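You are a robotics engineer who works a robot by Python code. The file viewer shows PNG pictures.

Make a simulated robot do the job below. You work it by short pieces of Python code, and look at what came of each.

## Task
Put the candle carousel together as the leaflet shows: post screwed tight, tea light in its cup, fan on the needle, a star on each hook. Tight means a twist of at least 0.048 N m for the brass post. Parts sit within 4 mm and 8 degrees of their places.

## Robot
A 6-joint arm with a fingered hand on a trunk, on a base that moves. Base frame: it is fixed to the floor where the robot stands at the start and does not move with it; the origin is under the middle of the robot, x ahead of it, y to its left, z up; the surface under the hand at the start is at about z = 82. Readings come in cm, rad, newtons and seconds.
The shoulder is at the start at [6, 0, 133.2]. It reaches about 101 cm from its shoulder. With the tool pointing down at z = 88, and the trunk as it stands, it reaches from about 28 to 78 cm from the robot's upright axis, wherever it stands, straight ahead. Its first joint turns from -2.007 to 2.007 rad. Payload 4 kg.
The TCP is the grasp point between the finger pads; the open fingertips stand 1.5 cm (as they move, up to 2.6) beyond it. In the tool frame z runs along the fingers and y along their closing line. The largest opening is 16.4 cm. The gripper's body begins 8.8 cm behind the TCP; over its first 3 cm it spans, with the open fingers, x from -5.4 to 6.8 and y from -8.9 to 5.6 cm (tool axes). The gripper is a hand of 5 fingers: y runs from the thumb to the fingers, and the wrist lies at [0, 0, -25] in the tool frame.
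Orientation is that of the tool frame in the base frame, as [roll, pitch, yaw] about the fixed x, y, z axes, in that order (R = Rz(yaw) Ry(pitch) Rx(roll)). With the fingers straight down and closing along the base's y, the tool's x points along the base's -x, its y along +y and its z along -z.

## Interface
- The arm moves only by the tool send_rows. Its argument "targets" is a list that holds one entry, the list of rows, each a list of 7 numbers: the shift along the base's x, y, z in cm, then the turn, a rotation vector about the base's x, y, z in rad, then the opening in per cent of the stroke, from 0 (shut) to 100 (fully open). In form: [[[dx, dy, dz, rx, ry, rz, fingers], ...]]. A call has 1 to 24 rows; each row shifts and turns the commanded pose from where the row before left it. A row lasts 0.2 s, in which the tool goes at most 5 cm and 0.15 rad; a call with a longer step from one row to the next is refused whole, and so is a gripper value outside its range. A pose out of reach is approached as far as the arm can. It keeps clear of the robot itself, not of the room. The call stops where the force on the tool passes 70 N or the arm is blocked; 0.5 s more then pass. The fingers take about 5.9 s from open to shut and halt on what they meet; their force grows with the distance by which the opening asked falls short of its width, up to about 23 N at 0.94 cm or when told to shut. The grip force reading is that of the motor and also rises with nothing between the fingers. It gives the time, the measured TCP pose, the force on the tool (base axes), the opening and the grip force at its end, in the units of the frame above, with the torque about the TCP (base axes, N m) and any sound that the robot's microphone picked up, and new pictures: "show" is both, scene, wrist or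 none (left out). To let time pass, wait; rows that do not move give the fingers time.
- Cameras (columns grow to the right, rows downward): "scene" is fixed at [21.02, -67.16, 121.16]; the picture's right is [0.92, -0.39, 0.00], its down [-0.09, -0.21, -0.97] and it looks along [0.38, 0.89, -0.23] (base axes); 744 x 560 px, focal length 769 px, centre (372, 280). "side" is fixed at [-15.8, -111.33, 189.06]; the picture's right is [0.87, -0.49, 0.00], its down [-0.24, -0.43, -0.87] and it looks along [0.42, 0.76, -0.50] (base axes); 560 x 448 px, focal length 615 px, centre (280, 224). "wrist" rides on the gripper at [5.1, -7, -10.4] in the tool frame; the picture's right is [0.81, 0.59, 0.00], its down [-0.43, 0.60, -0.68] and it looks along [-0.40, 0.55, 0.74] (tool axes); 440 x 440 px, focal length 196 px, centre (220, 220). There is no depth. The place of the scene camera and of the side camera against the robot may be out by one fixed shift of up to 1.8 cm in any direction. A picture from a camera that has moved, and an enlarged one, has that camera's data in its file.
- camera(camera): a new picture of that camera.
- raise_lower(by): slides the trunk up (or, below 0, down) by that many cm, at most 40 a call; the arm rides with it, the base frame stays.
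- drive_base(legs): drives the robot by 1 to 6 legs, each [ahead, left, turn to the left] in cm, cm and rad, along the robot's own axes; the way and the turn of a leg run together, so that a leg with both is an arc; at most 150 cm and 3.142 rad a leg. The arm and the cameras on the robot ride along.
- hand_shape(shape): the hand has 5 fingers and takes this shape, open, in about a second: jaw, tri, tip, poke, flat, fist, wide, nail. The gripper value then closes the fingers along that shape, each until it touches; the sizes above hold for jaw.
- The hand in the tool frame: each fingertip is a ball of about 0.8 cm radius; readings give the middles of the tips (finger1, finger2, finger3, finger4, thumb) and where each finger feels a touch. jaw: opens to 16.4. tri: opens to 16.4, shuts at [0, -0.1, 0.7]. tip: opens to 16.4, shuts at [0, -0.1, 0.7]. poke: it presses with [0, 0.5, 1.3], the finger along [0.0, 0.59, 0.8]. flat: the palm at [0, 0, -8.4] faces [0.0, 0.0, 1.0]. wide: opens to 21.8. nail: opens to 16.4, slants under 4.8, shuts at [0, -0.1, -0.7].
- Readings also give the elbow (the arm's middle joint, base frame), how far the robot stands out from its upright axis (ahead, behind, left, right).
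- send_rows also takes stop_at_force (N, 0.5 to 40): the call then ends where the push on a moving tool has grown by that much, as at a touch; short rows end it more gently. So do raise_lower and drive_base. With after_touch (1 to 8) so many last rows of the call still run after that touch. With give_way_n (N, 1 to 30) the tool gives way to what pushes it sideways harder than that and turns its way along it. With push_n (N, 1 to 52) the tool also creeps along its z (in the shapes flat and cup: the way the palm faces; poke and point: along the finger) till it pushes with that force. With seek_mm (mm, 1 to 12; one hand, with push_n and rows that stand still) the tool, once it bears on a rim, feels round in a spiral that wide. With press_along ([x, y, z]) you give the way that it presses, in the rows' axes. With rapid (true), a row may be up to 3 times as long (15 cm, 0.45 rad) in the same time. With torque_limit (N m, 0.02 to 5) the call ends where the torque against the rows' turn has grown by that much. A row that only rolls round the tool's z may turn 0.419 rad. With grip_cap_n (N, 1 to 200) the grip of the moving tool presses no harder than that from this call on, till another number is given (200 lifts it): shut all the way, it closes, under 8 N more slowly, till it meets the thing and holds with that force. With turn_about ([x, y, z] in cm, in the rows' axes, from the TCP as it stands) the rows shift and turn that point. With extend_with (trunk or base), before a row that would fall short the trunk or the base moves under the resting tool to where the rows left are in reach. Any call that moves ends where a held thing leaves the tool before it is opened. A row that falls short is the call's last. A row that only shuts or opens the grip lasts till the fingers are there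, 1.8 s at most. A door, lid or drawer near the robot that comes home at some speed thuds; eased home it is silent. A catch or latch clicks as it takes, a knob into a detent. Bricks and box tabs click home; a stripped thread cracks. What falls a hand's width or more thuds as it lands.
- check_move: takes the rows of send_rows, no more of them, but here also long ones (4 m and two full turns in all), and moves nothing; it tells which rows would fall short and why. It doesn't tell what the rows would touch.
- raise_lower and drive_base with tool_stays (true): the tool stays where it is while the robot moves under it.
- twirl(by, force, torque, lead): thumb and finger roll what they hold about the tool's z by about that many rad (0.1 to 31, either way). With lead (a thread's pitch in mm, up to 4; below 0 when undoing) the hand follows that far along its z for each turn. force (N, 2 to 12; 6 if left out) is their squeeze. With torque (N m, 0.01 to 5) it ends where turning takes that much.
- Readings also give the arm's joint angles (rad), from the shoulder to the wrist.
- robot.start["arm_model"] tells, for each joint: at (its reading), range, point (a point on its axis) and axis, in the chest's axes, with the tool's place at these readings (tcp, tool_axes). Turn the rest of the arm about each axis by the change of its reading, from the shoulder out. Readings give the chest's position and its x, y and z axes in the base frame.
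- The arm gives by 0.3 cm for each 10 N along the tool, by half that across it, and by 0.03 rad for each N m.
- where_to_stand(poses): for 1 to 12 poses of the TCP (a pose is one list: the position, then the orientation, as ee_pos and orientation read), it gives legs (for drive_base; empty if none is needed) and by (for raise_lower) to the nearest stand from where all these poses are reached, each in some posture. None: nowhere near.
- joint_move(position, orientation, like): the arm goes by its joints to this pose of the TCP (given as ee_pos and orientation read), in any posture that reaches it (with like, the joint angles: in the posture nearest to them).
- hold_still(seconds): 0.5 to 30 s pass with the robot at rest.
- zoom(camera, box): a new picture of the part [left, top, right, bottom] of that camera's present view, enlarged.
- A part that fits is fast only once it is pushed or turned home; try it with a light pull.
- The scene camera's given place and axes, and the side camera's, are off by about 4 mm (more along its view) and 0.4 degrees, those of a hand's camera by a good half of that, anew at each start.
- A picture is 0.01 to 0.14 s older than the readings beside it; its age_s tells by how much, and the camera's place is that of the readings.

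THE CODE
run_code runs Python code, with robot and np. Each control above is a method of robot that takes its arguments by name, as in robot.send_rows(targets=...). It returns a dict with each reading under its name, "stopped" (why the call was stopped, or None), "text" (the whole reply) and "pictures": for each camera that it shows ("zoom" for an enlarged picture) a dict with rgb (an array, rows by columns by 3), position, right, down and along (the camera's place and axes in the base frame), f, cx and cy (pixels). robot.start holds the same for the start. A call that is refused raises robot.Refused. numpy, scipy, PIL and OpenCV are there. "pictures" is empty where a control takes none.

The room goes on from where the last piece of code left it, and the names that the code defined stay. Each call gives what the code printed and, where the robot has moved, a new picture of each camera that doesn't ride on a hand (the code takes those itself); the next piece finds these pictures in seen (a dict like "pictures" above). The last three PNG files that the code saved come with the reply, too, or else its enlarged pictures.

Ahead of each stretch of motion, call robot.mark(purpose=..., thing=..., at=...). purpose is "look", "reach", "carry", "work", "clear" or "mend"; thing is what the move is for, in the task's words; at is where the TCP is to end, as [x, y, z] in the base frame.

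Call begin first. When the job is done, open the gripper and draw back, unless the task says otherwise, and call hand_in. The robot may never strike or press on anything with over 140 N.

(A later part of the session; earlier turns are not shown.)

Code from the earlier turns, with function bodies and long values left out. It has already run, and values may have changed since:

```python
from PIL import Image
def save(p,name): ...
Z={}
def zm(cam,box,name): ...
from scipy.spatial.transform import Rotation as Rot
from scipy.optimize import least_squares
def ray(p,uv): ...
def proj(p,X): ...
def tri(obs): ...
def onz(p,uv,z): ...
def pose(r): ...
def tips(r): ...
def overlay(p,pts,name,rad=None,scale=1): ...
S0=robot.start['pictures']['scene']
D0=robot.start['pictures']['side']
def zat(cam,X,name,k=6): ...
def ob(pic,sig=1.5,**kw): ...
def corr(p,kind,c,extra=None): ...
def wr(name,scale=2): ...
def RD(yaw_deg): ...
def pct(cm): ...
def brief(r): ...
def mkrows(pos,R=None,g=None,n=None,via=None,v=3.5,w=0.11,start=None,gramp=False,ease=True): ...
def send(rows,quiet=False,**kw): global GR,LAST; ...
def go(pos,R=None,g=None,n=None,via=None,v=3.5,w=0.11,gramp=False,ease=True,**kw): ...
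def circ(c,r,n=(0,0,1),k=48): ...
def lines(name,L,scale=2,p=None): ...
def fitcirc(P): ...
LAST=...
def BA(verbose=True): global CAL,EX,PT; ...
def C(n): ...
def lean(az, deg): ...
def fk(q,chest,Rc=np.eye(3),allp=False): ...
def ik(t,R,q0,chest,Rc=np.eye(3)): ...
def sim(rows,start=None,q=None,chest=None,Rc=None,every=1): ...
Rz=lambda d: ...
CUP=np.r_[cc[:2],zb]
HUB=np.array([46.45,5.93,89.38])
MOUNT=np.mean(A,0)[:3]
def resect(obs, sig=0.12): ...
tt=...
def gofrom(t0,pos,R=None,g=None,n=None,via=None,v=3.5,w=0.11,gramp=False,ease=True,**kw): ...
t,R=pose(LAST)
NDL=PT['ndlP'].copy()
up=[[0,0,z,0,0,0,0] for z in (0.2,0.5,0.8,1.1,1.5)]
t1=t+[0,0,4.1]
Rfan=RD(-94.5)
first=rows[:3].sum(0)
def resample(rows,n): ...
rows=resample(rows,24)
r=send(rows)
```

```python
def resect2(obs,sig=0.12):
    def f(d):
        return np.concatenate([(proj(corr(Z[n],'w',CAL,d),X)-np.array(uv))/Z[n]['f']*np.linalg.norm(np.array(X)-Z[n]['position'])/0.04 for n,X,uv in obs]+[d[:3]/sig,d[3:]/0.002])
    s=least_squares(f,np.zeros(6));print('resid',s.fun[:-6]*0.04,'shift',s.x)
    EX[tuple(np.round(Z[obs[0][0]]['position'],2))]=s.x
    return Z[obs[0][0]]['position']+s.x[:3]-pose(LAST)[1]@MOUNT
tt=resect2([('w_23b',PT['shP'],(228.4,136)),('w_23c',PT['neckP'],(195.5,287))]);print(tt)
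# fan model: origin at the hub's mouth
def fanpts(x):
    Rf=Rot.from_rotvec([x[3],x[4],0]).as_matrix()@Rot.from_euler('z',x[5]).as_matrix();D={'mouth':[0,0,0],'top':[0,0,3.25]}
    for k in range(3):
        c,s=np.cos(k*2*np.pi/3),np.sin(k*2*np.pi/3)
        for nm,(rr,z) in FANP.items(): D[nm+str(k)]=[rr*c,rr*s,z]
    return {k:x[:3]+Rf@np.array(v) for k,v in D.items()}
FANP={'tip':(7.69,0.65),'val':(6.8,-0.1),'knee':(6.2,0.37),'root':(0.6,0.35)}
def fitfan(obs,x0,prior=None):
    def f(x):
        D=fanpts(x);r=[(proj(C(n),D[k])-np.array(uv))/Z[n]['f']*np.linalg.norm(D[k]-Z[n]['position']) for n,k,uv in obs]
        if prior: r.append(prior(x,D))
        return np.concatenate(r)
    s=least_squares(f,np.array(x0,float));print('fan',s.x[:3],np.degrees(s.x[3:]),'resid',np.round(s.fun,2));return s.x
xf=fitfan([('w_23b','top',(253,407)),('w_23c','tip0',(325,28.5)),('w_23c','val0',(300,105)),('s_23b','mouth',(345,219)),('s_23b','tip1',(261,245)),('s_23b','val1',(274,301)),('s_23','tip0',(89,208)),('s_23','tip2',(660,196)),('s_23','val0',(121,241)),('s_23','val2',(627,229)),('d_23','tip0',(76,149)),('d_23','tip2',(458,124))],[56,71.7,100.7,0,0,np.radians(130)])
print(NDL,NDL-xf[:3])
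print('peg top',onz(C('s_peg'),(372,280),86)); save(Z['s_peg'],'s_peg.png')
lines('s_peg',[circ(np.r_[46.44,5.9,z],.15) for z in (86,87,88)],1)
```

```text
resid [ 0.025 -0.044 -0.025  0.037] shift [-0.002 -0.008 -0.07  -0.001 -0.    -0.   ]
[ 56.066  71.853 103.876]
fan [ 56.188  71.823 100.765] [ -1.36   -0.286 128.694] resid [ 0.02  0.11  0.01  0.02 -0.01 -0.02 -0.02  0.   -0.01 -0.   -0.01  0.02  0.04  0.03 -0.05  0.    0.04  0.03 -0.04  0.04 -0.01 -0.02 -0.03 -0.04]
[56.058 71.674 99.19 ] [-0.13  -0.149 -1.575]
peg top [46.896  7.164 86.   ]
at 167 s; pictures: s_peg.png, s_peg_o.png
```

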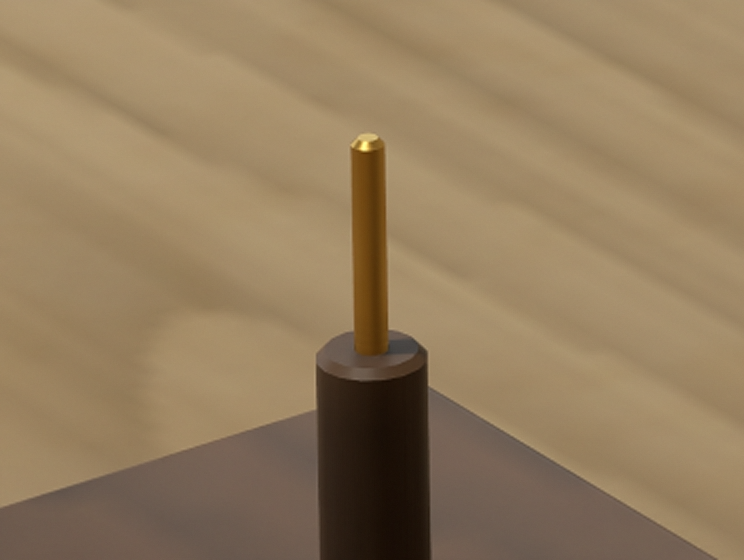

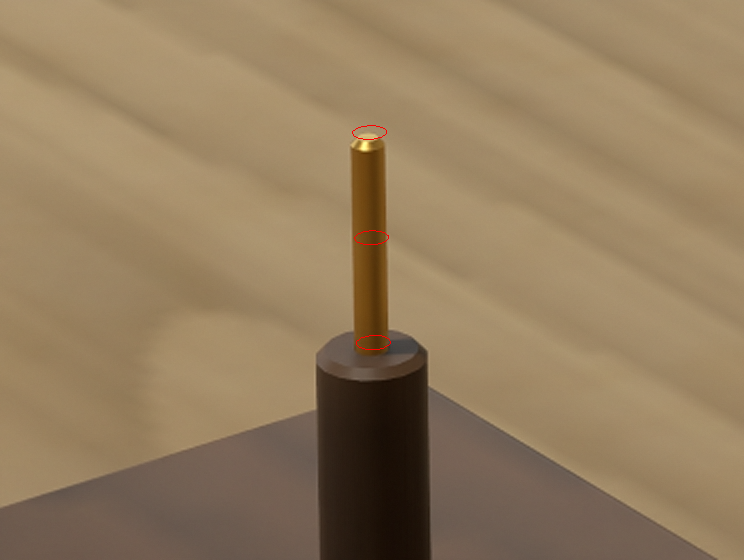

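```python
t,R=pose(LAST)
r=go(t+[-0.145,-0.15,-1.25],None,n=4)
zat('scene',NDL+[1.3,0,1],'s_24',16)
zat('wrist',NDL+[0,0,0.5],'w_24',6)
Image.fromarray(Z['w_24']['rgb']).resize((880,880),Image.BICUBIC).save('w_24.png')
```

```text
time_s: 168.3
ee_pos: [55.82, 71.51, 102.57]
orientation: [3.142, -0.002, 1.489]
contact_force: [-0.1, 0.2, -0.4]
wrist_torque: [-0.01, -0.02, -0.01]
opening: 0.58
grip_force: 6.2
fingertips: [[8.92, -2.9, 0.38], [0.86, 1.01, 0.6], [-0.6, 0.94, 0.53], [-8.89, -2.94, 0.42], [-0.02, -1.21, 0.73]]
touch: [-, [0.4, 0.47, 0.68], [-0.18, 0.45, 0.68], -, [0.01, -0.64, 0.72]]
joint angles: [-0.564, 0.81, 0.0, 1.58, 0.005, 0.747, 0.642]
joints allow a turn about the tool's z of: [2.269, -3.665]
robot x, y, heading: [-0.15, 40.22, 0.001]
chest position: [0.1, 40.23, 133.14]
s_24 (560, 744, 3) 12308.7 2200.0 1344.0
w_24 (440, 440, 3) 1177.4 209.5 427.4
at 168 s; pictures: scene, side, s_24.png, w_24.png
```

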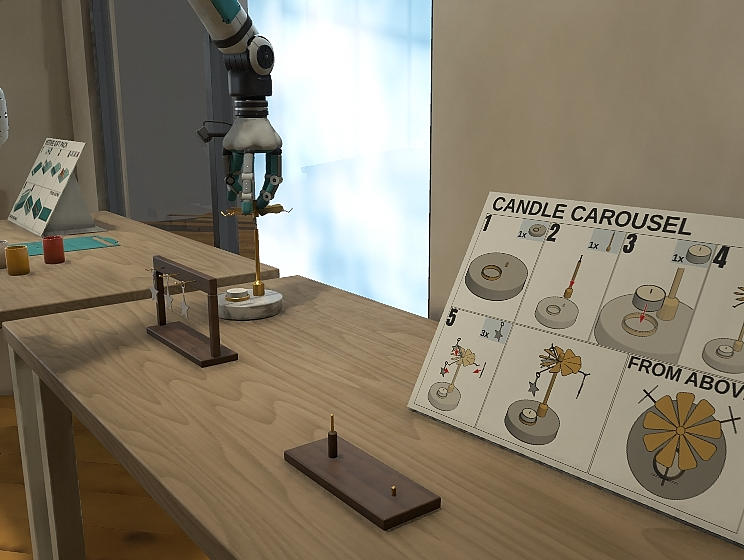

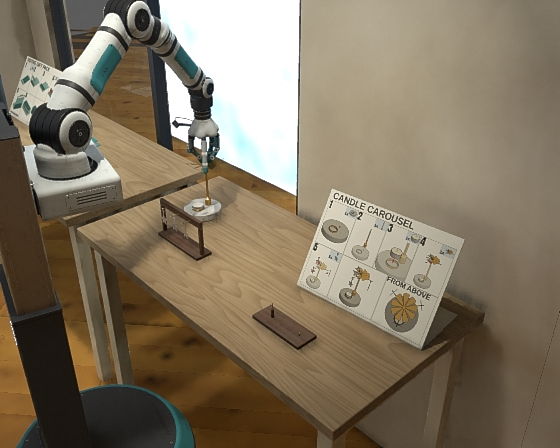

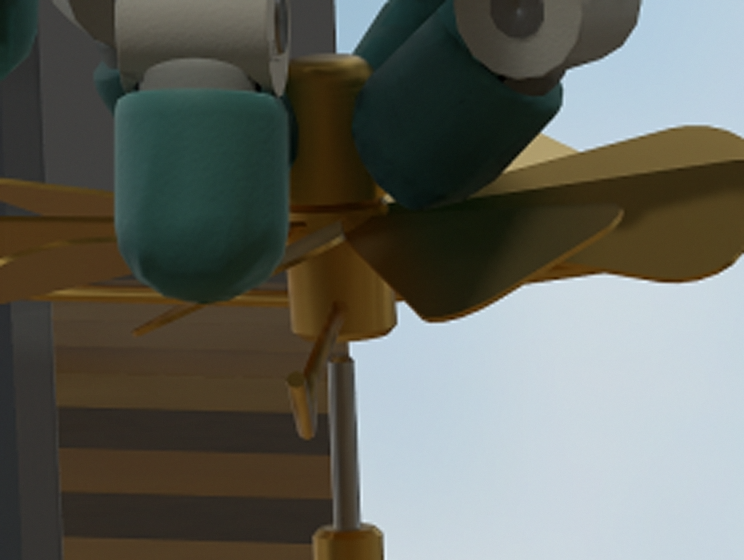

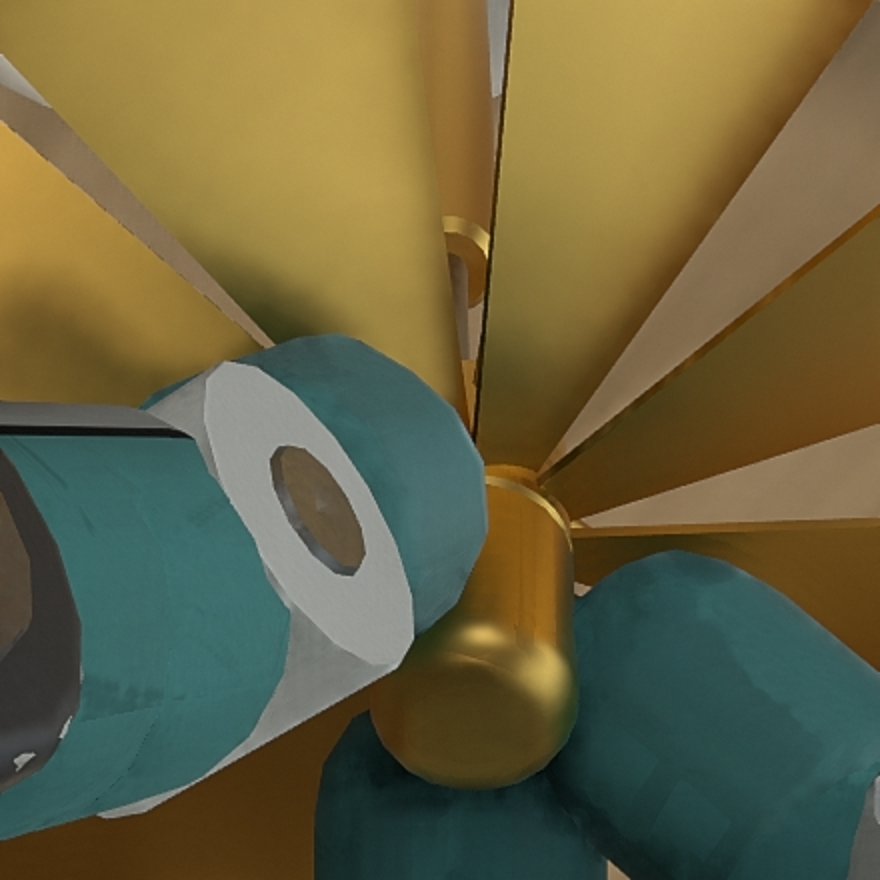

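```python
tt=resect2([('w_24',PT['shP'],(220.5,131))]);print(tt)
xf=fitfan([('w_24','top',(237,358)),('s_24','mouth',(344,332)),('s_24','top',(331,59)),('s_24','tip1',(296,381)),('s_24','val1',(307,434))],xf)
d=NDL-xf[:3];print(d)
assert np.linalg.norm(d[:2])<0.25
r=send([[float(d[0]),float(d[1]),-0.1,0,0,0,0]]+[[0,0,-0.12,0,0,0,0]]*3+[[0,0,-0.2,0,0,0,0]]*6+[[0,0,-0.1,0,0,0,0]]*2,stop_at_force=1.5)
zat('scene',NDL+[1.3,0,0],'s_25',10)
zat('side',NDL+[1.3,0,0],'d_25',10)
```

```text
resid [ 0.01  -0.009] shift [-0.     0.121 -0.042  0.001  0.     0.   ]
[ 56.028  71.742 102.624]
fan [56.141 71.823 99.397] [ -0.761  -1.253 131.597] resid [ 0.03  0.06  0.01  0.07 -0.06 -0.03  0.01 -0.01 -0.01  0.02]
[-0.083 -0.148 -0.207]
time_s: 171.5
ee_pos: [55.89, 71.51, 100.84]
orientation: [3.142, -0.004, 1.489]
contact_force: [0.7, 2.0, 1.0]
wrist_torque: [-0.02, -0.03, 0.0]
opening: 0.66
grip_force: 5.8
fingertips: [[8.92, -2.9, 0.38], [0.73, 1.02, 0.73], [-0.76, 0.88, 0.6], [-8.89, -2.94, 0.42], [-0.01, -1.14, 0.74]]
touch: [-, [0.46, 0.63, 0.63], [-0.39, 0.55, 0.67], -, [0.07, -0.64, 0.71]]
joint angles: [-0.562, 0.841, 0.0, 1.578, 0.007, 0.716, 0.639]
joints allow a turn about the tool's z of: [2.269, -3.665]
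robot x, y, heading: [-0.15, 40.23, 0.001]
chest position: [0.09, 40.24, 133.14]
stopped in row 12: the force on the tool changed by as much as was asked; the commanded pose now lies on the row's line, as far along as the tool got
STOPPED stopped in row 12: the force on the tool changed by as much as was asked; the commanded pose now lies on the row's line, as far along as the tool got
s_25 (560, 744, 3) 7692.9 1513.0 892.0
d_25 (448, 560, 3) 6154.3 1012.0 781.0
at 171 s; pictures: scene, side, s_25.png, d_25.png
```

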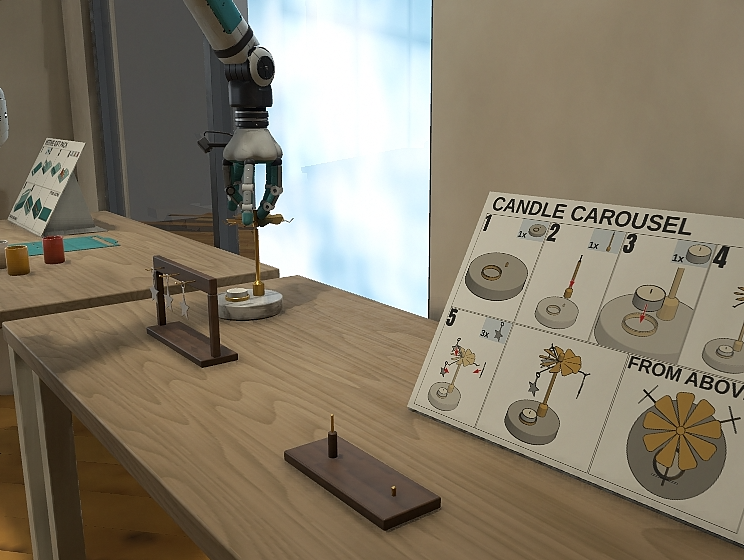

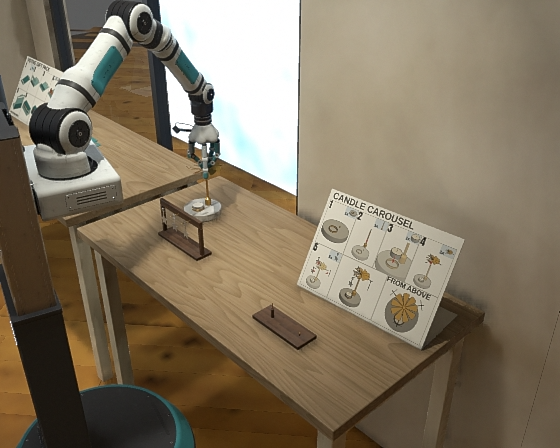

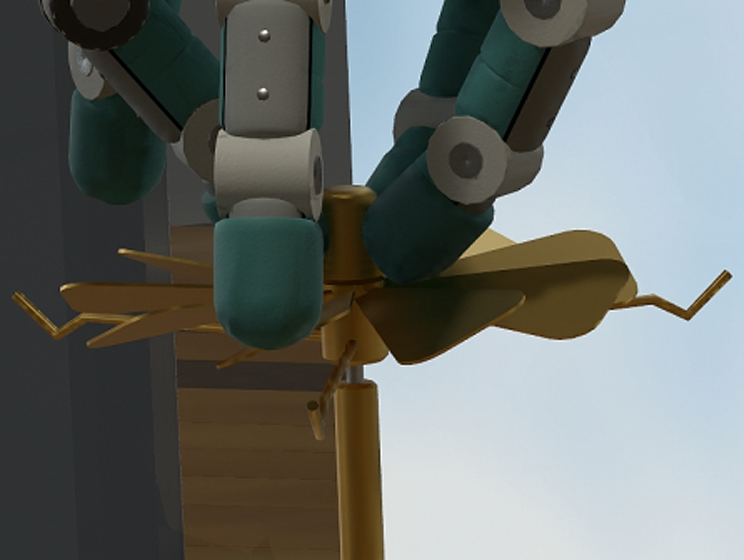

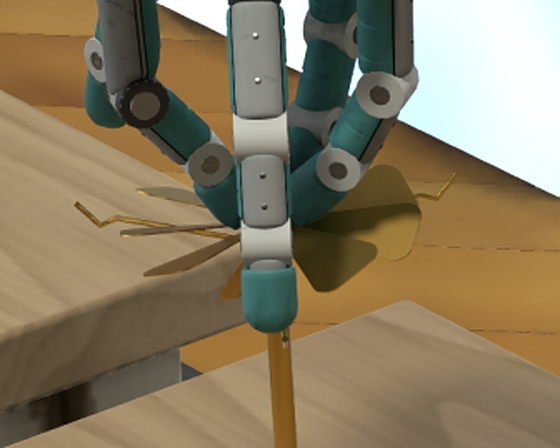

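```python
robot.mark(purpose='clear',thing='fan',at=[56,71.7,106])
r=send([[0.02,0.08,0.02,0,0,0,0],[0.02,0.08,0,0,0,0,0],[0,0,0,0,0,0,pct(2.6)]])
t,R=pose(LAST)
r=go(t+[0,0,4.5],None,pct(3.2),n=4)
zat('scene',NDL+[1.3,0,0],'s_26',8)
zat('side',NDL+[1.3,0,0],'d_26',10)
zat('wrist',NDL-[0,0,1],'w_26',1.8)
```

```text
time_s: 173.3
ee_pos: [55.7, 71.5, 100.92]
orientation: [3.142, -0.002, 1.489]
contact_force: [-0.2, 0.0, -0.3]
wrist_torque: [0.0, -0.02, -0.01]
opening: 2.73
grip_force: 0.1
fingertips: [[11.01, -3.59, -1.01], [1.13, 1.76, 0.58], [-1.16, 1.72, 0.68], [-11.03, -3.54, -0.91], [-0.01, -2.16, 0.55]]
joint angles: [-0.564, 0.843, 0.0, 1.574, 0.007, 0.721, 0.642]
joints allow a turn about the tool's z of: [2.269, -3.665]
robot x, y, heading: [-0.15, 40.23, 0.001]
chest position: [0.09, 40.23, 133.14]
time_s: 174.5
ee_pos: [55.9, 71.45, 105.35]
orientation: [3.142, -0.002, 1.489]
contact_force: [0.7, -0.8, 0.0]
wrist_torque: [-0.02, 0.01, 0.02]
opening: 3.22
grip_force: 0.0
fingertips: [[11.35, -3.66, -1.06], [1.41, 1.94, 0.62], [-1.35, 1.9, 0.68], [-11.24, -3.74, -1.02], [-0.05, -2.47, 0.6]]
joint angles: [-0.564, 0.759, 0.0, 1.588, 0.005, 0.791, 0.642]
joints allow a turn about the tool's z of: [2.269, -3.665]
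robot x, y, heading: [-0.15, 40.22, 0.001]
chest position: [0.08, 40.22, 133.14]
s_26 (560, 744, 3) 6154.3 1284.8 769.6
d_26 (448, 560, 3) 6154.3 1012.0 781.0
w_26 (440, 440, 3) 353.1 218.7 325.1
at 175 s; pictures: scene, side, s_26.png, d_26.png, w_26.png
```

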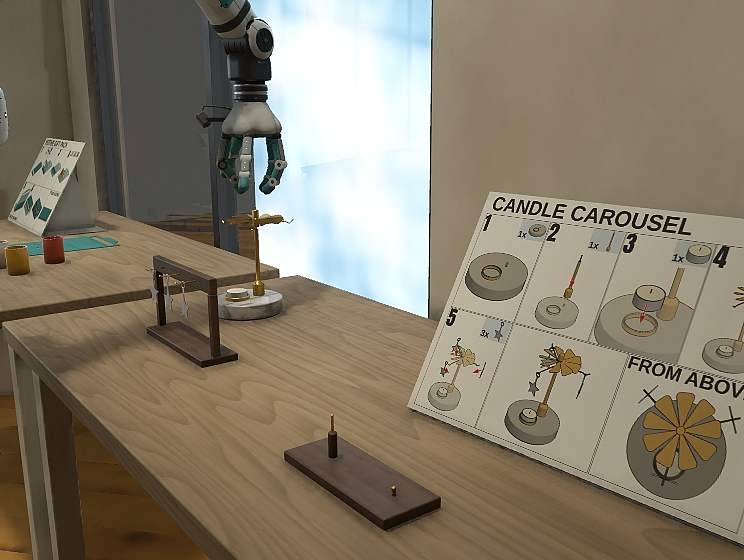

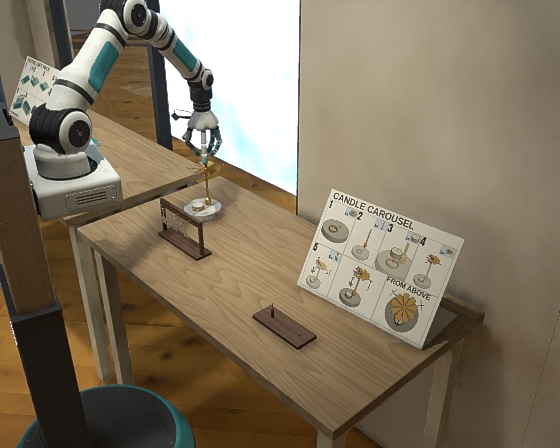

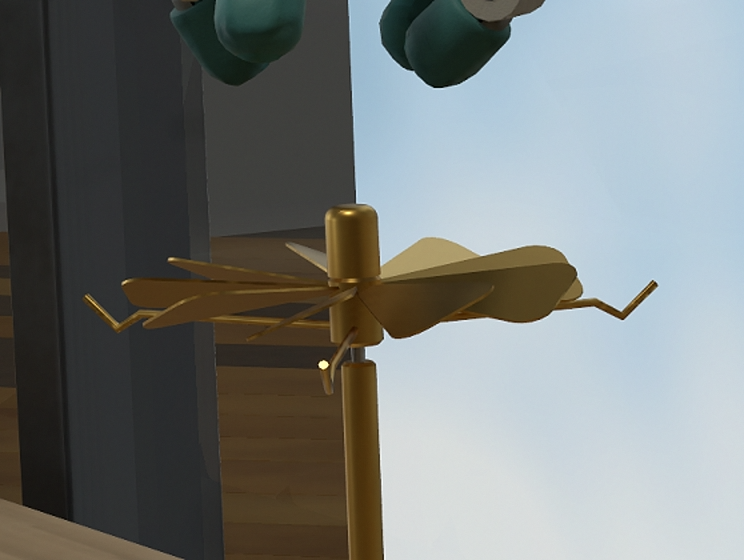

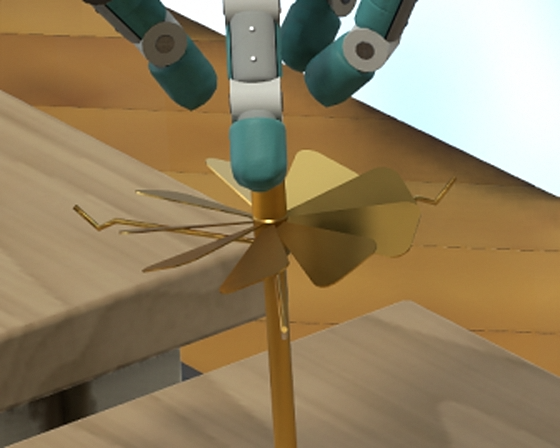

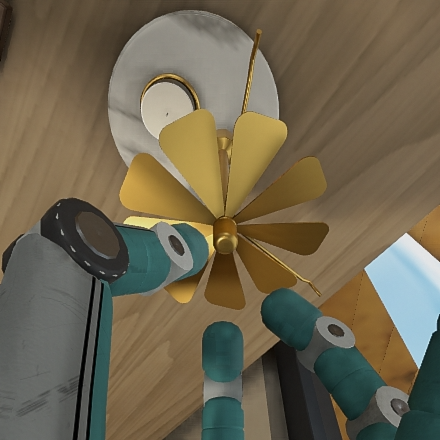

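```python
tt=resect2([('w_26',PT['neckP'],(223,147.5)),('w_26',CUP+[-0.05,0,1.6],(167,114))]);print(tt)
pr=lambda x,D:3*((D['mouth']+(D['top']-D['mouth'])*1.6/3.25)-NDL)[:2]
xf=fitfan([('w_26','top',(226,244)),('w_26','tip0',(259,31)),('w_26','tip2',(319.5,295)),('s_26','top',(351,207)),('s_26','mouth',(357.5,342)),('s_26','tip1',(323,364.5)),('s_26','val1',(329,391)),('s_26','tip0',(86,297)),('s_26','val0',(117,330)),('s_26','tip2',(656,283)),('s_26','val2',(622,317)),('d_26','tip0',(75,207)),('d_26','tip2',(455,179))],xf,pr)
for k,v in fanpts(xf).items(): print(k,v)
Dc=corr(D0,'d',CAL)
for uv in [(57,220),(207,178),(77,229),(218,176)]: print('table',onz(Dc,uv,81.95))
for uv in [(127,402),(102,376)]: print('leg',onz(Dc,uv,0))
zm('side',[0,130,260,448],'d_room')
wr('w_room')
```

```text
resid [-0.092  0.365  0.084 -0.324] shift [ 0.019 -0.053  0.266  0.001 -0.001 -0.005]
[ 56.077  71.659 105.692]
fan [56.071 71.644 97.692] [ -0.885  -0.501 129.604] resid [-0.08 -0.13 -0.06 -0.08 -0.04 -0.2   0.01 -0.15  0.04 -0.02  0.    0.    0.    0.02  0.09 -0.    0.12  0.01  0.   -0.02  0.04  0.    0.08 -0.04
  0.04 -0.06 -0.   -0.02]
mouth [56.071 71.644 97.692]
top [ 56.042  71.694 100.942]
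tip0 [51.163 77.578 98.208]
val0 [51.737 76.881 97.473]
knee0 [52.115 76.426 97.954]
root0 [55.685 72.112 98.032]
tip1 [53.385 64.447 98.43 ]
val1 [53.701 65.269 97.67 ]
knee1 [53.906 65.839 98.133]
root1 [55.858 71.087 98.049]
tip2 [63.647 72.937 98.389]
val2 [62.776 72.777 97.633]
knee2 [62.18  72.684 98.1  ]
root2 [56.659 71.75  98.046]
table [ 6.868 91.435 81.95 ]
table [66.355 97.092 81.95 ]
table [11.512 81.723 81.95 ]
table [70.948 96.648 81.95 ]
leg [17.59  78.156  0.   ]
leg [12.678 97.932  0.   ]
d_room (448, 560, 3) 867.0 394.5 132.4
at 175 s; pictures: d_room.png, w_room.png
```

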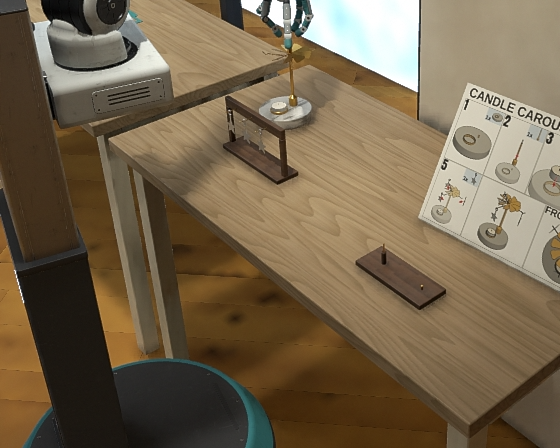

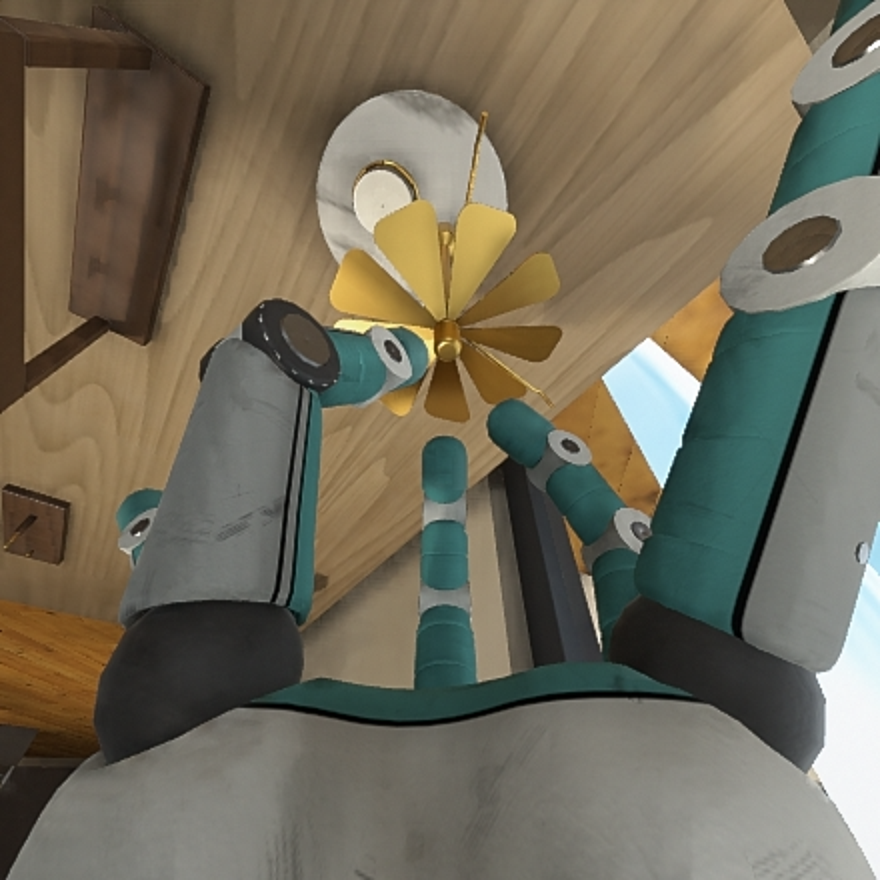

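```python
def RS(a,p,ring=306):
    a,p,u=np.radians([a,p,ring])
    z=np.array([np.cos(p)*np.cos(a),np.cos(p)*np.sin(a),-np.sin(p)]);up=np.array([np.sin(p)*np.cos(a),np.sin(p)*np.sin(a),np.cos(p)])
    ut=np.array([np.cos(u),np.sin(u),0]);ez=np.array([0,0,1.])
    return np.stack([up,np.cross(z,up),z],1)@np.stack([ut,np.cross(ez,ut),ez],1).T
nv=PT['root1']-PT['peg1']+PT['root2']-PT['peg2'];AZ=np.degrees(np.arctan2(nv[1],nv[0]));print(AZ)
ST=[(PT['s%dL'%k]+PT['s%dR'%k])/2-[0,0,0.585] for k in (1,2)];ST.append(ST[1]+PT['peg3']-PT['peg2']);print(ST)
# quick closed-form arm solution
L1v=np.array([np.hypot(21.16-5.83,-1.83+.09),31.96]);L2v=np.array([np.hypot(50.35-21.16,-5.07+1.83),3.95-32.0])
L1,L2=np.linalg.norm(L1v),np.linalg.norm(L2v);a10,a20=np.arctan2(L1v[1],L1v[0]),np.arctan2(L2v[1],L2v[0]);fp0=np.arcsin(0.757)
def aik(t,R,sh,head=0):
    w=t-25*R[:,2]-sh;az=np.arctan2(w[1],w[0]);h=np.hypot(w[0],w[1]);D=np.hypot(h,w[2])
    if D>L1+L2-.01: return None
    e=np.arctan2(w[2],h);a1=e+np.arccos((D*D+L1*L1-L2*L2)/(2*D*L1));a2=e-np.arccos((D*D+L2*L2-L1*L1)/(2*D*L2))
    j2=0.34086+a10-a1;j4=2.08986+(a20-a2)-(a10-a1);fp=fp0+a20-a2
    f=np.array([np.cos(fp)*np.cos(az),np.cos(fp)*np.sin(az),-np.sin(fp)]);y=np.array([-np.sin(az),np.cos(az),0]);z=R[:,2]
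    j6=np.arccos(np.clip(f@z,-1,1));k=np.cross(f,z);k/=np.linalg.norm(k)+1e-12
    j5=np.arctan2(np.cross(y,k)@f,y@k);j7=np.arctan2(np.cross(k,R[:,1])@z,k@R[:,1])-np.pi/2
    return np.array([head-az,j2,j4,j5,j6,(j7+np.pi)%(2*np.pi)-np.pi])
print(aik(*pose(LAST),np.array(LAST['chest position'])+[5.83,-.09,.04]),LAST['joint angles'])
def ringt(ring=306): u=np.radians(ring);return np.array([3.55*np.cos(u),3.55*np.sin(u),0.68])
def hang(phi,psi,p,ring=306,rr=7.25,z=97.95):
    R=RS(psi-180,p,ring);c=np.r_[NDL[:2]+rr*np.array([np.cos(np.radians(phi)),np.sin(np.radians(phi))]),z];return c-R@ringt(ring),R
for sh in [(-19,65,98),(-25,65,110)]:
    sh=np.array(sh,float);print(sh)
    for S in ST: R=RS(AZ,3);print(' pick',aik(S-0.68*R[:,2],R,sh))
    for phi,psi in [(130,145),(150,160),(170,175),(190,190),(210,205),(230,220),(250,235),(270,250)]: print(' ',phi,psi,aik(*hang(phi,psi,43),sh))
```

```text
13.458393359135815
[array([38.381, 47.867, 90.004]), array([36.962, 53.694, 90.01 ]), array([35.547, 59.617, 90.011])]
[-0.559  0.77   1.576  0.003  0.796  0.639] [-0.564, 0.759, 0.0, 1.588, 0.005, 0.791, 0.642]
[-19.  65.  98.]
 pick [ 0.619  0.504  2.237  2.23   1.261 -0.314]
 pick [ 0.508  0.441  2.367  2.358  1.276 -0.394]
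 pick [ 0.366  0.389  2.478  2.514  1.292 -0.467]
  130 145 [-0.431  0.501  1.525 -0.951  0.888 -2.184]
  150 160 [-0.345  0.332  1.775 -1.     0.59  -2.341]
  170 175 [-0.206  0.228  1.917 -0.829  0.291 -2.759]
  190 190 [-0.037  0.209  1.942  0.522  0.203  1.906]
  210 205 [0.119 0.281 1.845 0.99  0.479 1.179]
  230 220 [0.227 0.427 1.637 0.978 0.781 0.966]
  250 235 [0.282 0.63  1.321 0.903 1.079 0.867]
  270 250 [0.294 0.918 0.836 0.833 1.407 0.846]
[-25.  65. 110.]
 pick [ 0.541  0.893  1.969  2.335  1.321 -0.427]
 pick [ 0.437  0.855  2.092  2.454  1.366 -0.504]
 pick [ 0.309  0.828  2.193  2.591  1.415 -0.565]
  130 145 [-0.392  0.799  1.356 -1.051  0.79  -2.064]
  150 160 [-0.31   0.641  1.632 -1.252  0.491 -2.072]
  170 175 [-0.183  0.553  1.783 -1.544  0.197 -2.039]
  190 190 [-0.033  0.539  1.807  1.739  0.105  0.677]
  210 205 [0.106 0.601 1.7   1.335 0.399 0.808]
  230 220 [0.205 0.735 1.469 1.113 0.695 0.8  ]
  250 235 [0.258 0.944 1.095 0.946 1.009 0.802]
  270 250 None
at 175 s; pictures: none, as the robot has not moved
```

```python
def handpts(op,held=False):
    P=[];rho=op/2+.8
    def chain(az,c,rad=1.05):
        u=np.array([np.cos(np.radians(az)),np.sin(np.radians(az)),0])
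        for j,(a,b) in enumerate(zip(c[:-1],c[1:])):
            for s in np.linspace(0,1,5): q=np.array(a)*(1-s)+np.array(b)*s;P.append([*(u*q[0]+[0,0,q[1]]),0.9 if j==0 and s<.3 else rad])
    for az in (54,126,270): chain(az,[(rho,.68),(rho+1.25,-1.2),(min(rho+2.8,2.9+rho*.9),-3.9),(4.3,-8.3)])
    for az in (342,198): chain(az,[(9.4,.45),(8.9,-1.7),(7.3,-4.4),(4.3,-8.3)] if held else [(11.8,-1.1),(10.3,-2.6),(8,-5),(4.3,-8.3)])
    for z in (-9,-11,-12.9):
        for a in np.radians(np.arange(0,360,15)): P.append([5*np.cos(a),5*np.sin(a),z,.6])
    for z in (-16,-19,-22): P.append([0,0,z,4])
    P.append([0,0,-25,5.2]);P.append([5.4,-7.5,-11,1.9]);return np.array(P)
nA=np.array([np.cos(np.radians(AZ)),np.sin(np.radians(AZ)),0]);lA=np.cross([0,0,1],nA);RA=np.stack([nA,lA,[0,0,1]],1)
bc=(PT['bNF']+PT['bNB']+PT['bFF']+PT['bFB'])/4
BOX=[(bc-[0,0,1.15],[.6,11,1.15]),(np.r_[bc[:2],88]+10.2*lA,[.6,.7,5]),(np.r_[bc[:2],88]-10.2*lA,[.6,.7,5]),(np.r_[(PT['fNF']+PT['fFB'])[:2]/2,82.5],[3,11,.6])]
def clear(t,R,op,held=False):
    H=handpts(op,held);X=H[:,:3]@R.T+t;rad=H[:,3]
    rack=min((np.linalg.norm(np.maximum(np.abs((X-c)@RA)-h,0),axis=1)-rad).min() for c,h in BOX)
    rr=np.linalg.norm(X[:,:2]-NDL[:2],axis=1)
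    cyl=lambda r0,z0,z1:(np.hypot(np.maximum(rr-r0,0),np.maximum(np.maximum(z0-X[:,2],X[:,2]-z1),0))-rad).min()
    return np.array([rack,min(cyl(5.3,98.2,99.8),cyl(.6,84,101)),cyl(7.8,97.4,98.5),(X[:,2]-rad).min()-81.95])
for p in (35,40,45,50):
    print(p,[round(clear(*hang(phi,psi,p),1.9,True)[0],1) for phi,psi in [(130,145),(150,160),(170,175),(180,182),(190,190),(200,197),(210,205),(230,220),(250,235)]],clear(*hang(130,145,p),1.9,True),clear(*hang(250,235,p),1.9,True))
for S in ST: R=RS(AZ,3);print(clear(S-.68*R[:,2],R,3.2),clear(S-.68*R[:,2],R,1.9,True))
best=[]
for sx in range(-34,-12,2):
  for sy in range(50,76,2):
    for sz in range(100,126,2):
      sh=np.array([sx,sy,sz],float);R=RS(AZ,3)
      Q=[aik(S-d*R[:,2],R,sh) for S in ST for d in (0.68,4)]+[aik(*hang(phi,psi,p),sh) for phi,psi,p in [(130,145,38),(250,232,38),(185,186,46)]]
      if any(q is None for q in Q): continue
      Q=np.array(Q)
      if Q[-1,4]>0.1 or Q[:6,3].max()>2.72: continue
      best.append((round(min(1.414-Q[:,4].max(),(Q[:,2].min()-0.6)/3),3),sx,sy,sz))
print(sorted(best)[::-1][:12])
```

```text
35 [np.float64(12.7), np.float64(8.6), np.float64(4.7), np.float64(3.1), np.float64(1.6), np.float64(0.6), np.float64(0.8), np.float64(1.7), np.float64(4.0)] [12.727  0.884  0.472  9.944] [ 3.966  2.526 -0.098  9.944]
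40 [np.float64(12.8), np.float64(8.7), np.float64(5.1), np.float64(3.9), np.float64(2.5), np.float64(1.2), np.float64(1.5), np.float64(2.6), np.float64(4.3)] [12.816  0.608  0.513 10.303] [ 4.331  2.546 -0.063 10.303]
45 [np.float64(12.9), np.float64(8.8), np.float64(5.4), np.float64(4.5), np.float64(3.1), np.float64(1.8), np.float64(2.1), np.float64(3.3), np.float64(4.2)] [12.922  0.327  0.557 10.698] [ 4.247  2.558 -0.018 10.698]
50 [np.float64(13.0), np.float64(9.0), np.float64(5.7), np.float64(5.0), np.float64(3.4), np.float64(2.3), np.float64(2.6), np.float64(3.5), np.float64(4.1)] [13.043  0.044  0.59  11.127] [ 4.123  2.37   0.018 11.127]
[ 1.203 22.82  20.258  2.191] [ 1.484 21.9   19.333  2.775]
[ 1.223 20.213 17.588  2.197] [ 1.5   20.406 17.865  2.781]
[ 1.22  18.174 15.55   2.198] [ 1.497 18.465 15.843  2.782]
[(np.float64(0.011), -32, 66, 116), (np.float64(0.003), -30, 68, 114), (np.float64(0.003), -32, 64, 116), (np.float64(-0.004), -30, 70, 116), (np.float64(-0.005), -32, 62, 116), (np.float64(-0.006), -30, 66, 114), (np.float64(-0.006), -32, 66, 118), (np.float64(-0.01), -28, 68, 112), (np.float64(-0.012), -32, 68, 116), (np.float64(-0.015), -30, 68, 116), (np.float64(-0.015), -30, 64, 114), (np.float64(-0.015), -32, 64, 118)]
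at 175 s; pictures: none, as the robot has not moved
```

```python
best=[]
for sx in range(-34,-12,1):
  for sy in range(54,76,2):
    for sz in range(96,122,2):
      sh=np.array([sx,sy,sz],float);R=RS(AZ,4)
      Q=[aik(S-d*R[:,2],R,sh) for S in ST for d in (0.68,3.5)]+[aik(*hang(phi,psi,p),sh) for phi,psi,p in [(130,139,37),(250,232,37)]]
      if any(q is None for q in Q): continue
      Q=np.array(Q)
      a0=np.degrees(np.arctan2(sy-NDL[1],sx-NDL[0]))%360
      ps=np.arange(25,55,1.);pc=ps[np.argmin([aik(*hang(a0,a0,p),sh)[4] for p in ps])]
      best.append((round(float(1.414-Q[:,4].max()),3),round(float(Q[:,2].min()),2),round(float(Q[:6,3].max()),2),float(pc),round(float(a0)),sx,sy,sz))
for b in sorted([b for b in best if b[3]>=38 and b[1]>0.9 and b[2]<2.72])[::-1][:15]: print(b)
print(clear(*hang(130,139,37),1.9,True))
```

```text
(0.143, 0.91, 2.57, 38.0, 184, -29, 66, 104)
(0.141, 0.94, 2.62, 38.0, 185, -29, 64, 104)
(0.141, 0.91, 2.35, 38.0, 178, -26, 74, 102)
(0.139, 0.98, 2.67, 38.0, 186, -29, 62, 104)
(0.139, 0.96, 2.4, 38.0, 180, -26, 72, 102)
(0.137, 1.01, 2.44, 38.0, 181, -26, 70, 102)
(0.134, 1.05, 2.5, 38.0, 183, -26, 68, 102)
(0.132, 1.09, 2.55, 38.0, 184, -26, 66, 102)
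(0.131, 0.94, 2.52, 38.0, 183, -28, 68, 104)
(0.13, 1.12, 2.6, 38.0, 185, -26, 64, 102)
(0.128, 1.14, 2.66, 38.0, 187, -26, 62, 102)
(0.128, 0.98, 2.34, 38.0, 178, -25, 74, 102)
(0.127, 0.98, 2.57, 38.0, 184, -28, 66, 104)
(0.126, 1.03, 2.39, 38.0, 180, -25, 72, 102)
(0.124, 1.01, 2.62, 38.0, 185, -28, 64, 104)
[13.53   1.094  0.406 10.083]
at 175 s; pictures: none, as the robot has not moved
```

```python
RP=RS(AZ,4)
def eul(R): return list(map(float,Rot.from_matrix(R).as_euler('xyz')))
fl=lambda v:list(map(float,v))
pre=ST[2]-4.7*RP[:,2]
robot.mark(purpose='reach',thing='first star',at=fl(ST[2]-0.68*RP[:,2]))
r=robot.drive_base(legs=[[-32,26,0]]);LAST=r;brief(r)
def shoulder(): return np.array(LAST['chest position'])+np.array(LAST['chest axes']).T@[5.83,-.09,.04]
def q7(q): return [q[0],q[1],0,q[2],q[3],q[4],q[5]]
q=aik(pre+[0,0,30],RP,shoulder(),LAST['robot x, y, heading'][2]);print(q)
if not r['stopped']:
    r=robot.joint_move(position=fl(pre+[0,0,30]),orientation=eul(RP),like=fl(q7(q)));LAST=r;brief(r)
    wr('w_27')
```

```text
time_s: 177.6
ee_pos: [23.95, 97.33, 105.26]
orientation: [3.142, -0.004, 1.487]
contact_force: [0.5, -0.1, -0.5]
wrist_torque: [-0.01, -0.03, -0.01]
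opening: 3.22
grip_force: 0.0
fingertips: [[11.35, -3.66, -1.06], [1.41, 1.94, 0.62], [-1.35, 1.9, 0.68], [-11.24, -3.74, -1.02], [-0.05, -2.47, 0.6]]
joint angles: [-0.562, 0.759, 0.0, 1.587, 0.007, 0.791, 0.641]
robot x, y, heading: [-31.8, 65.82, 0.001]
chest position: [-31.7, 65.95, 133.07]
[ 0.384  0.574  2.346  2.502  1.32  -0.495]
time_s: 183.0
ee_pos: [30.97, 58.69, 120.41]
orientation: [-1.66, -0.632, -1.283]
contact_force: [-1.5, -0.5, 0.0]
wrist_torque: [0.0, 0.01, -0.04]
opening: 3.23
grip_force: 0.1
fingertips: [[11.35, -3.66, -1.06], [1.41, 1.94, 0.62], [-1.35, 1.9, 0.68], [-11.24, -3.74, -1.02], [-0.05, -2.47, 0.6]]
joint angles: [0.382, 0.572, 0.0, 2.346, 2.501, 1.321, -0.499]
robot x, y, heading: [-31.8, 65.82, 0.001]
chest position: [-31.92, 65.84, 133.01]
at 183 s; pictures: scene, side, w_27.png
```

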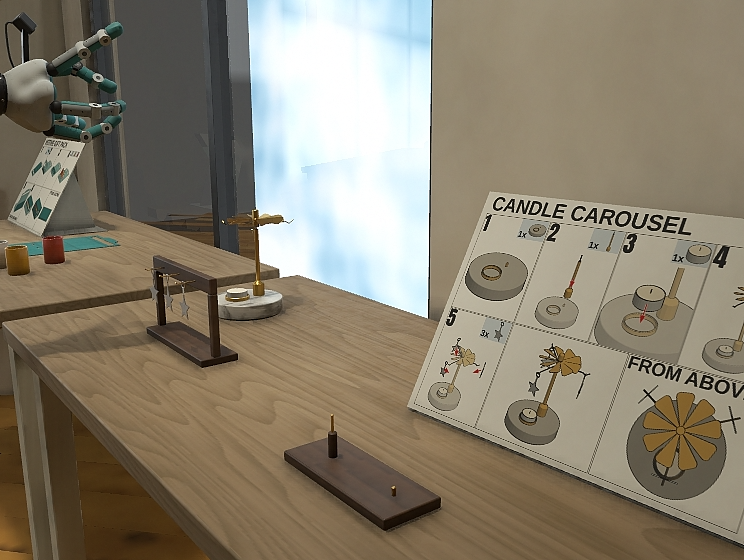

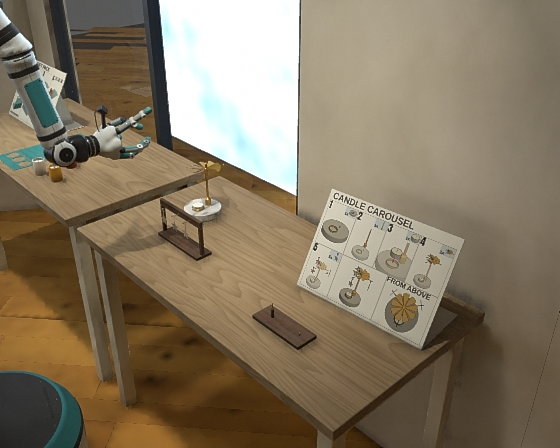

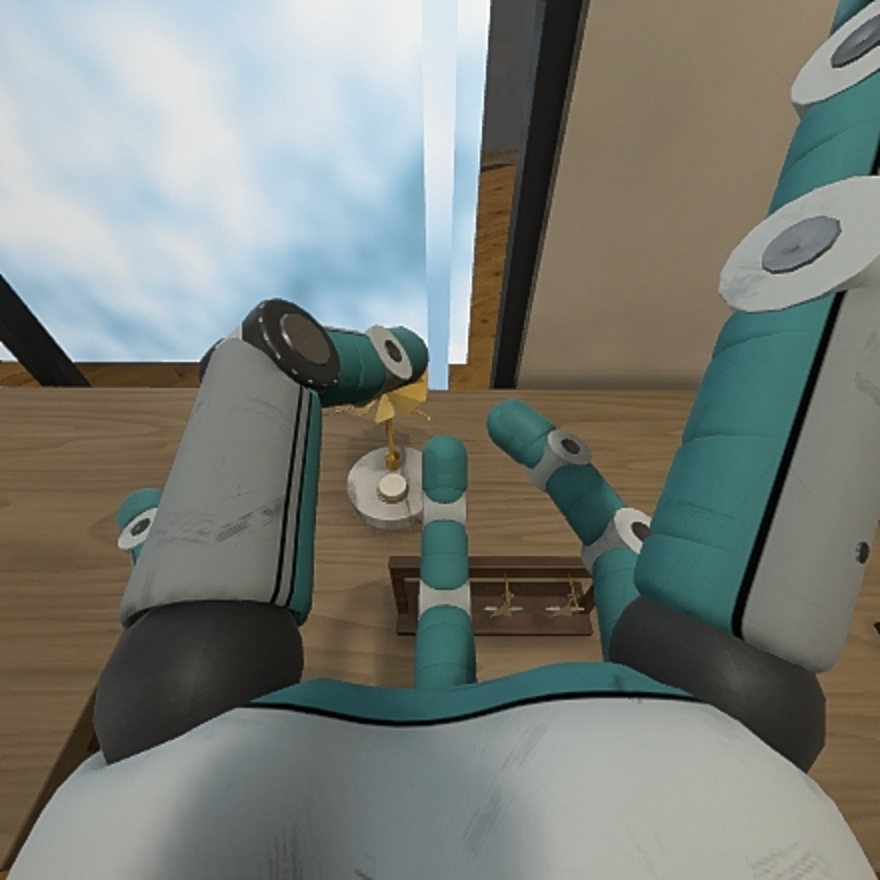

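```python
zat('wrist',NDL-[0,0,5],'w_27b',6)
r=robot.raise_lower(by=-30);LAST=r;brief(r)
wr('w_28')
zat('wrist',ST[2]+[0,0,1.5],'w_28b',3)
def big(n,k=2):
    im=Image.fromarray(Z[n]['rgb']);im.resize((im.width*k,im.height*k),Image.BICUBIC).save(n+'.png')
big('w_28b')
def zat(cam,X,name,k=6):
    P={'scene':S0,'side':D0}.get(cam)
    if P is None: P=robot.camera(camera='wrist')['pictures']['wrist']
    P=corr(P,name[0],CAL)
    h,w=P['rgb'].shape[:2]; u=proj(P,X); hw,hh=w/k/2,h/k/2
    u[0]=np.clip(u[0],hw,w-hw);u[1]=np.clip(u[1],hh,h-hh)
    p=robot.zoom(camera=cam,box=[float(u[0]-hw),float(u[1]-hh),float(u[0]+hw),float(u[1]+hh)])['pictures']['zoom'];Z[name]=p
    big(name,2 if cam=='wrist' else 1);return p
zat('scene',ST[2]+[-2,0,1],'s_28',8);
```

```text
w_27b (440, 440, 3) 1175.8 381.9 279.9
time_s: 187.2
ee_pos: [30.91, 58.62, 90.36]
orientation: [-1.66, -0.632, -1.283]
contact_force: [0.2, 0.4, 0.4]
wrist_torque: [-0.02, -0.01, -0.01]
opening: 3.23
grip_force: 0.1
fingertips: [[11.35, -3.66, -1.06], [1.41, 1.94, 0.62], [-1.35, 1.9, 0.68], [-11.24, -3.74, -1.02], [-0.05, -2.47, 0.6]]
joint angles: [0.38, 0.571, 0.0, 2.346, 2.503, 1.319, -0.499]
robot x, y, heading: [-31.8, 65.82, 0.001]
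chest position: [-31.94, 65.78, 103.17]
w_28b (440, 440, 3) 588.3 220.4 392.0
at 187 s; pictures: scene, side, w_28.png, w_28b.png, s_28.png
```

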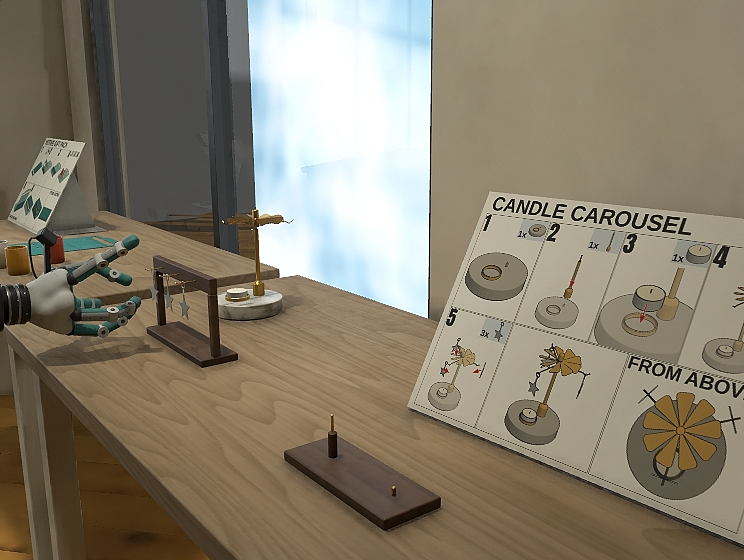

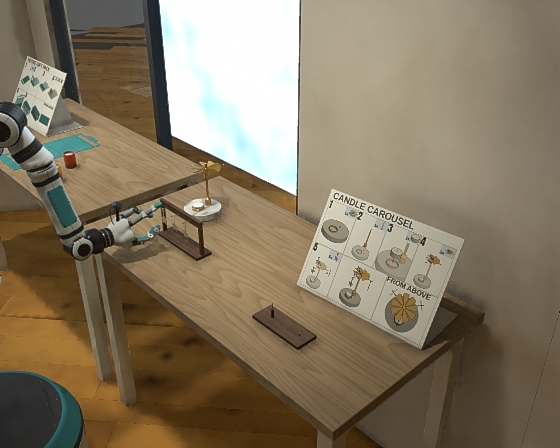

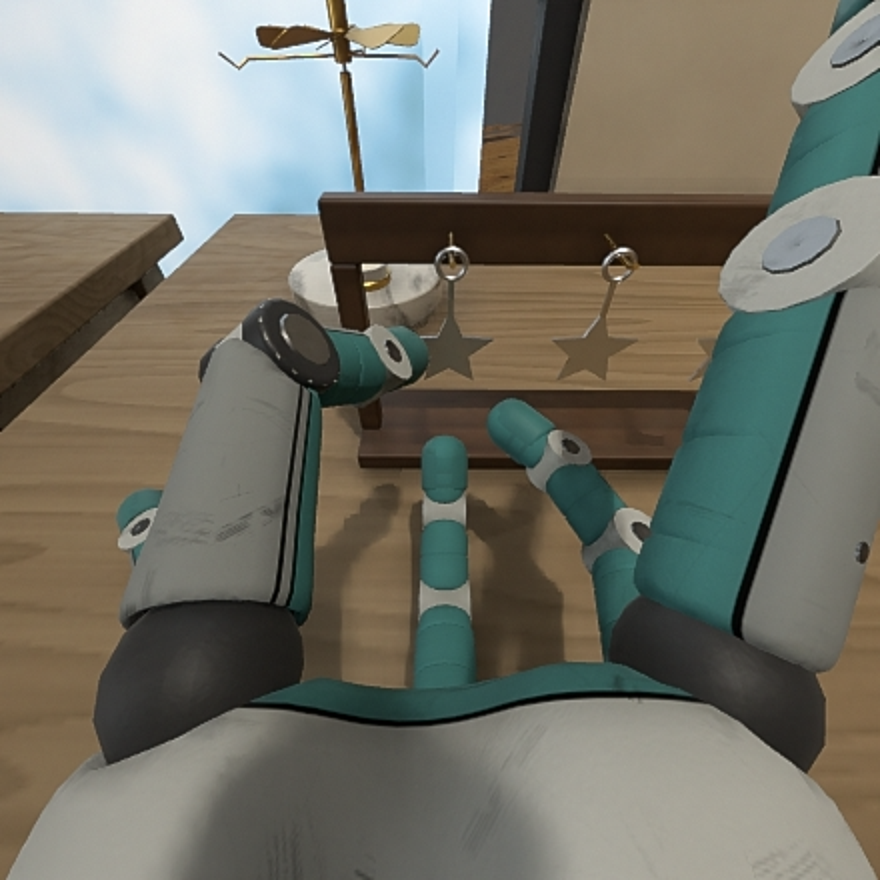

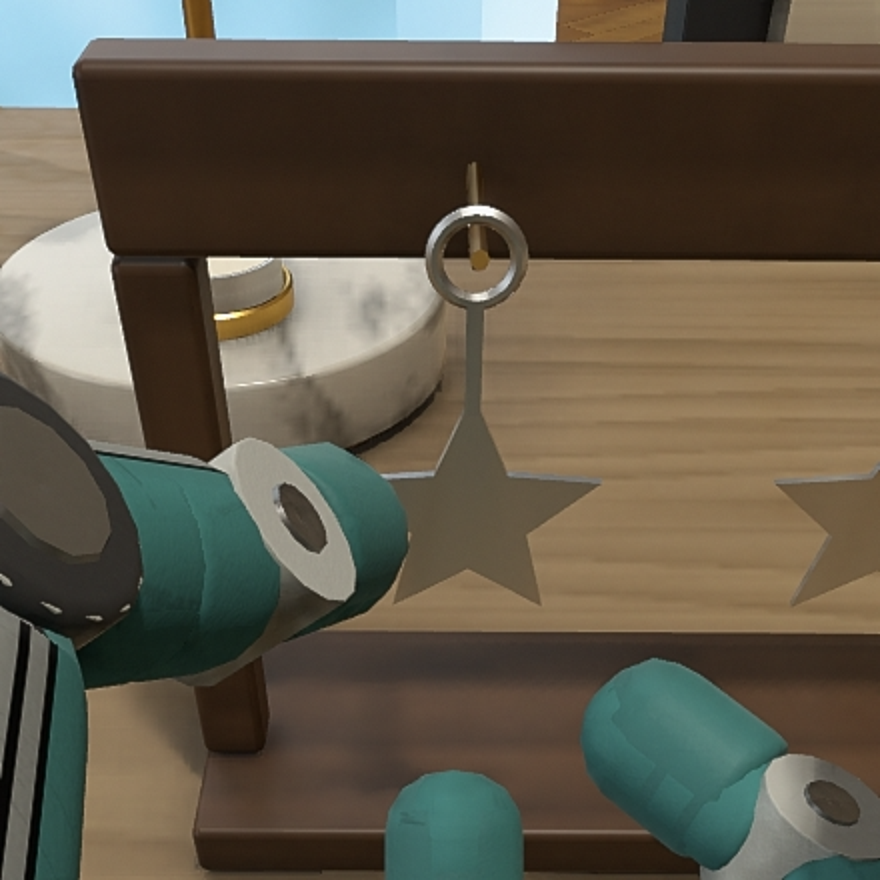

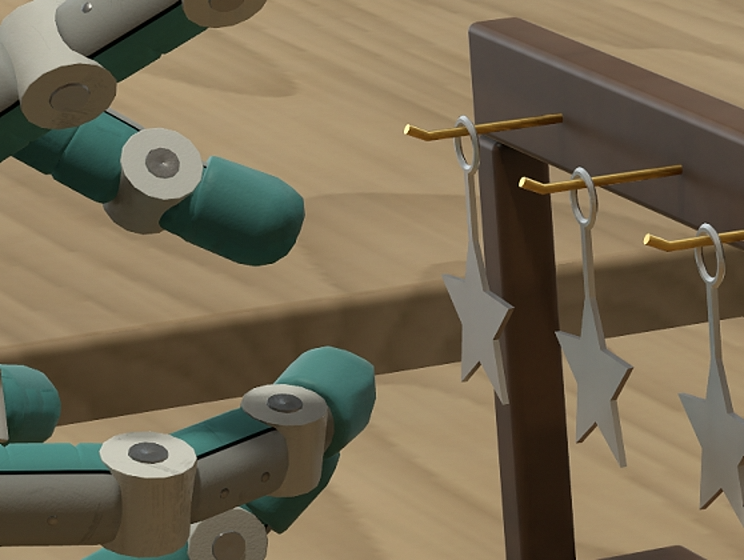

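```python
zat('wrist',ST[1]+[0,0,2],'w_28c',3.5)
zat('wrist',NDL-[0,0,2],'w_28d',3.3)
zat('scene',NDL-[0,0,1],'s_28b',9);
```

```text
at 187 s; pictures: w_28c.png, w_28d.png, s_28b.png
```

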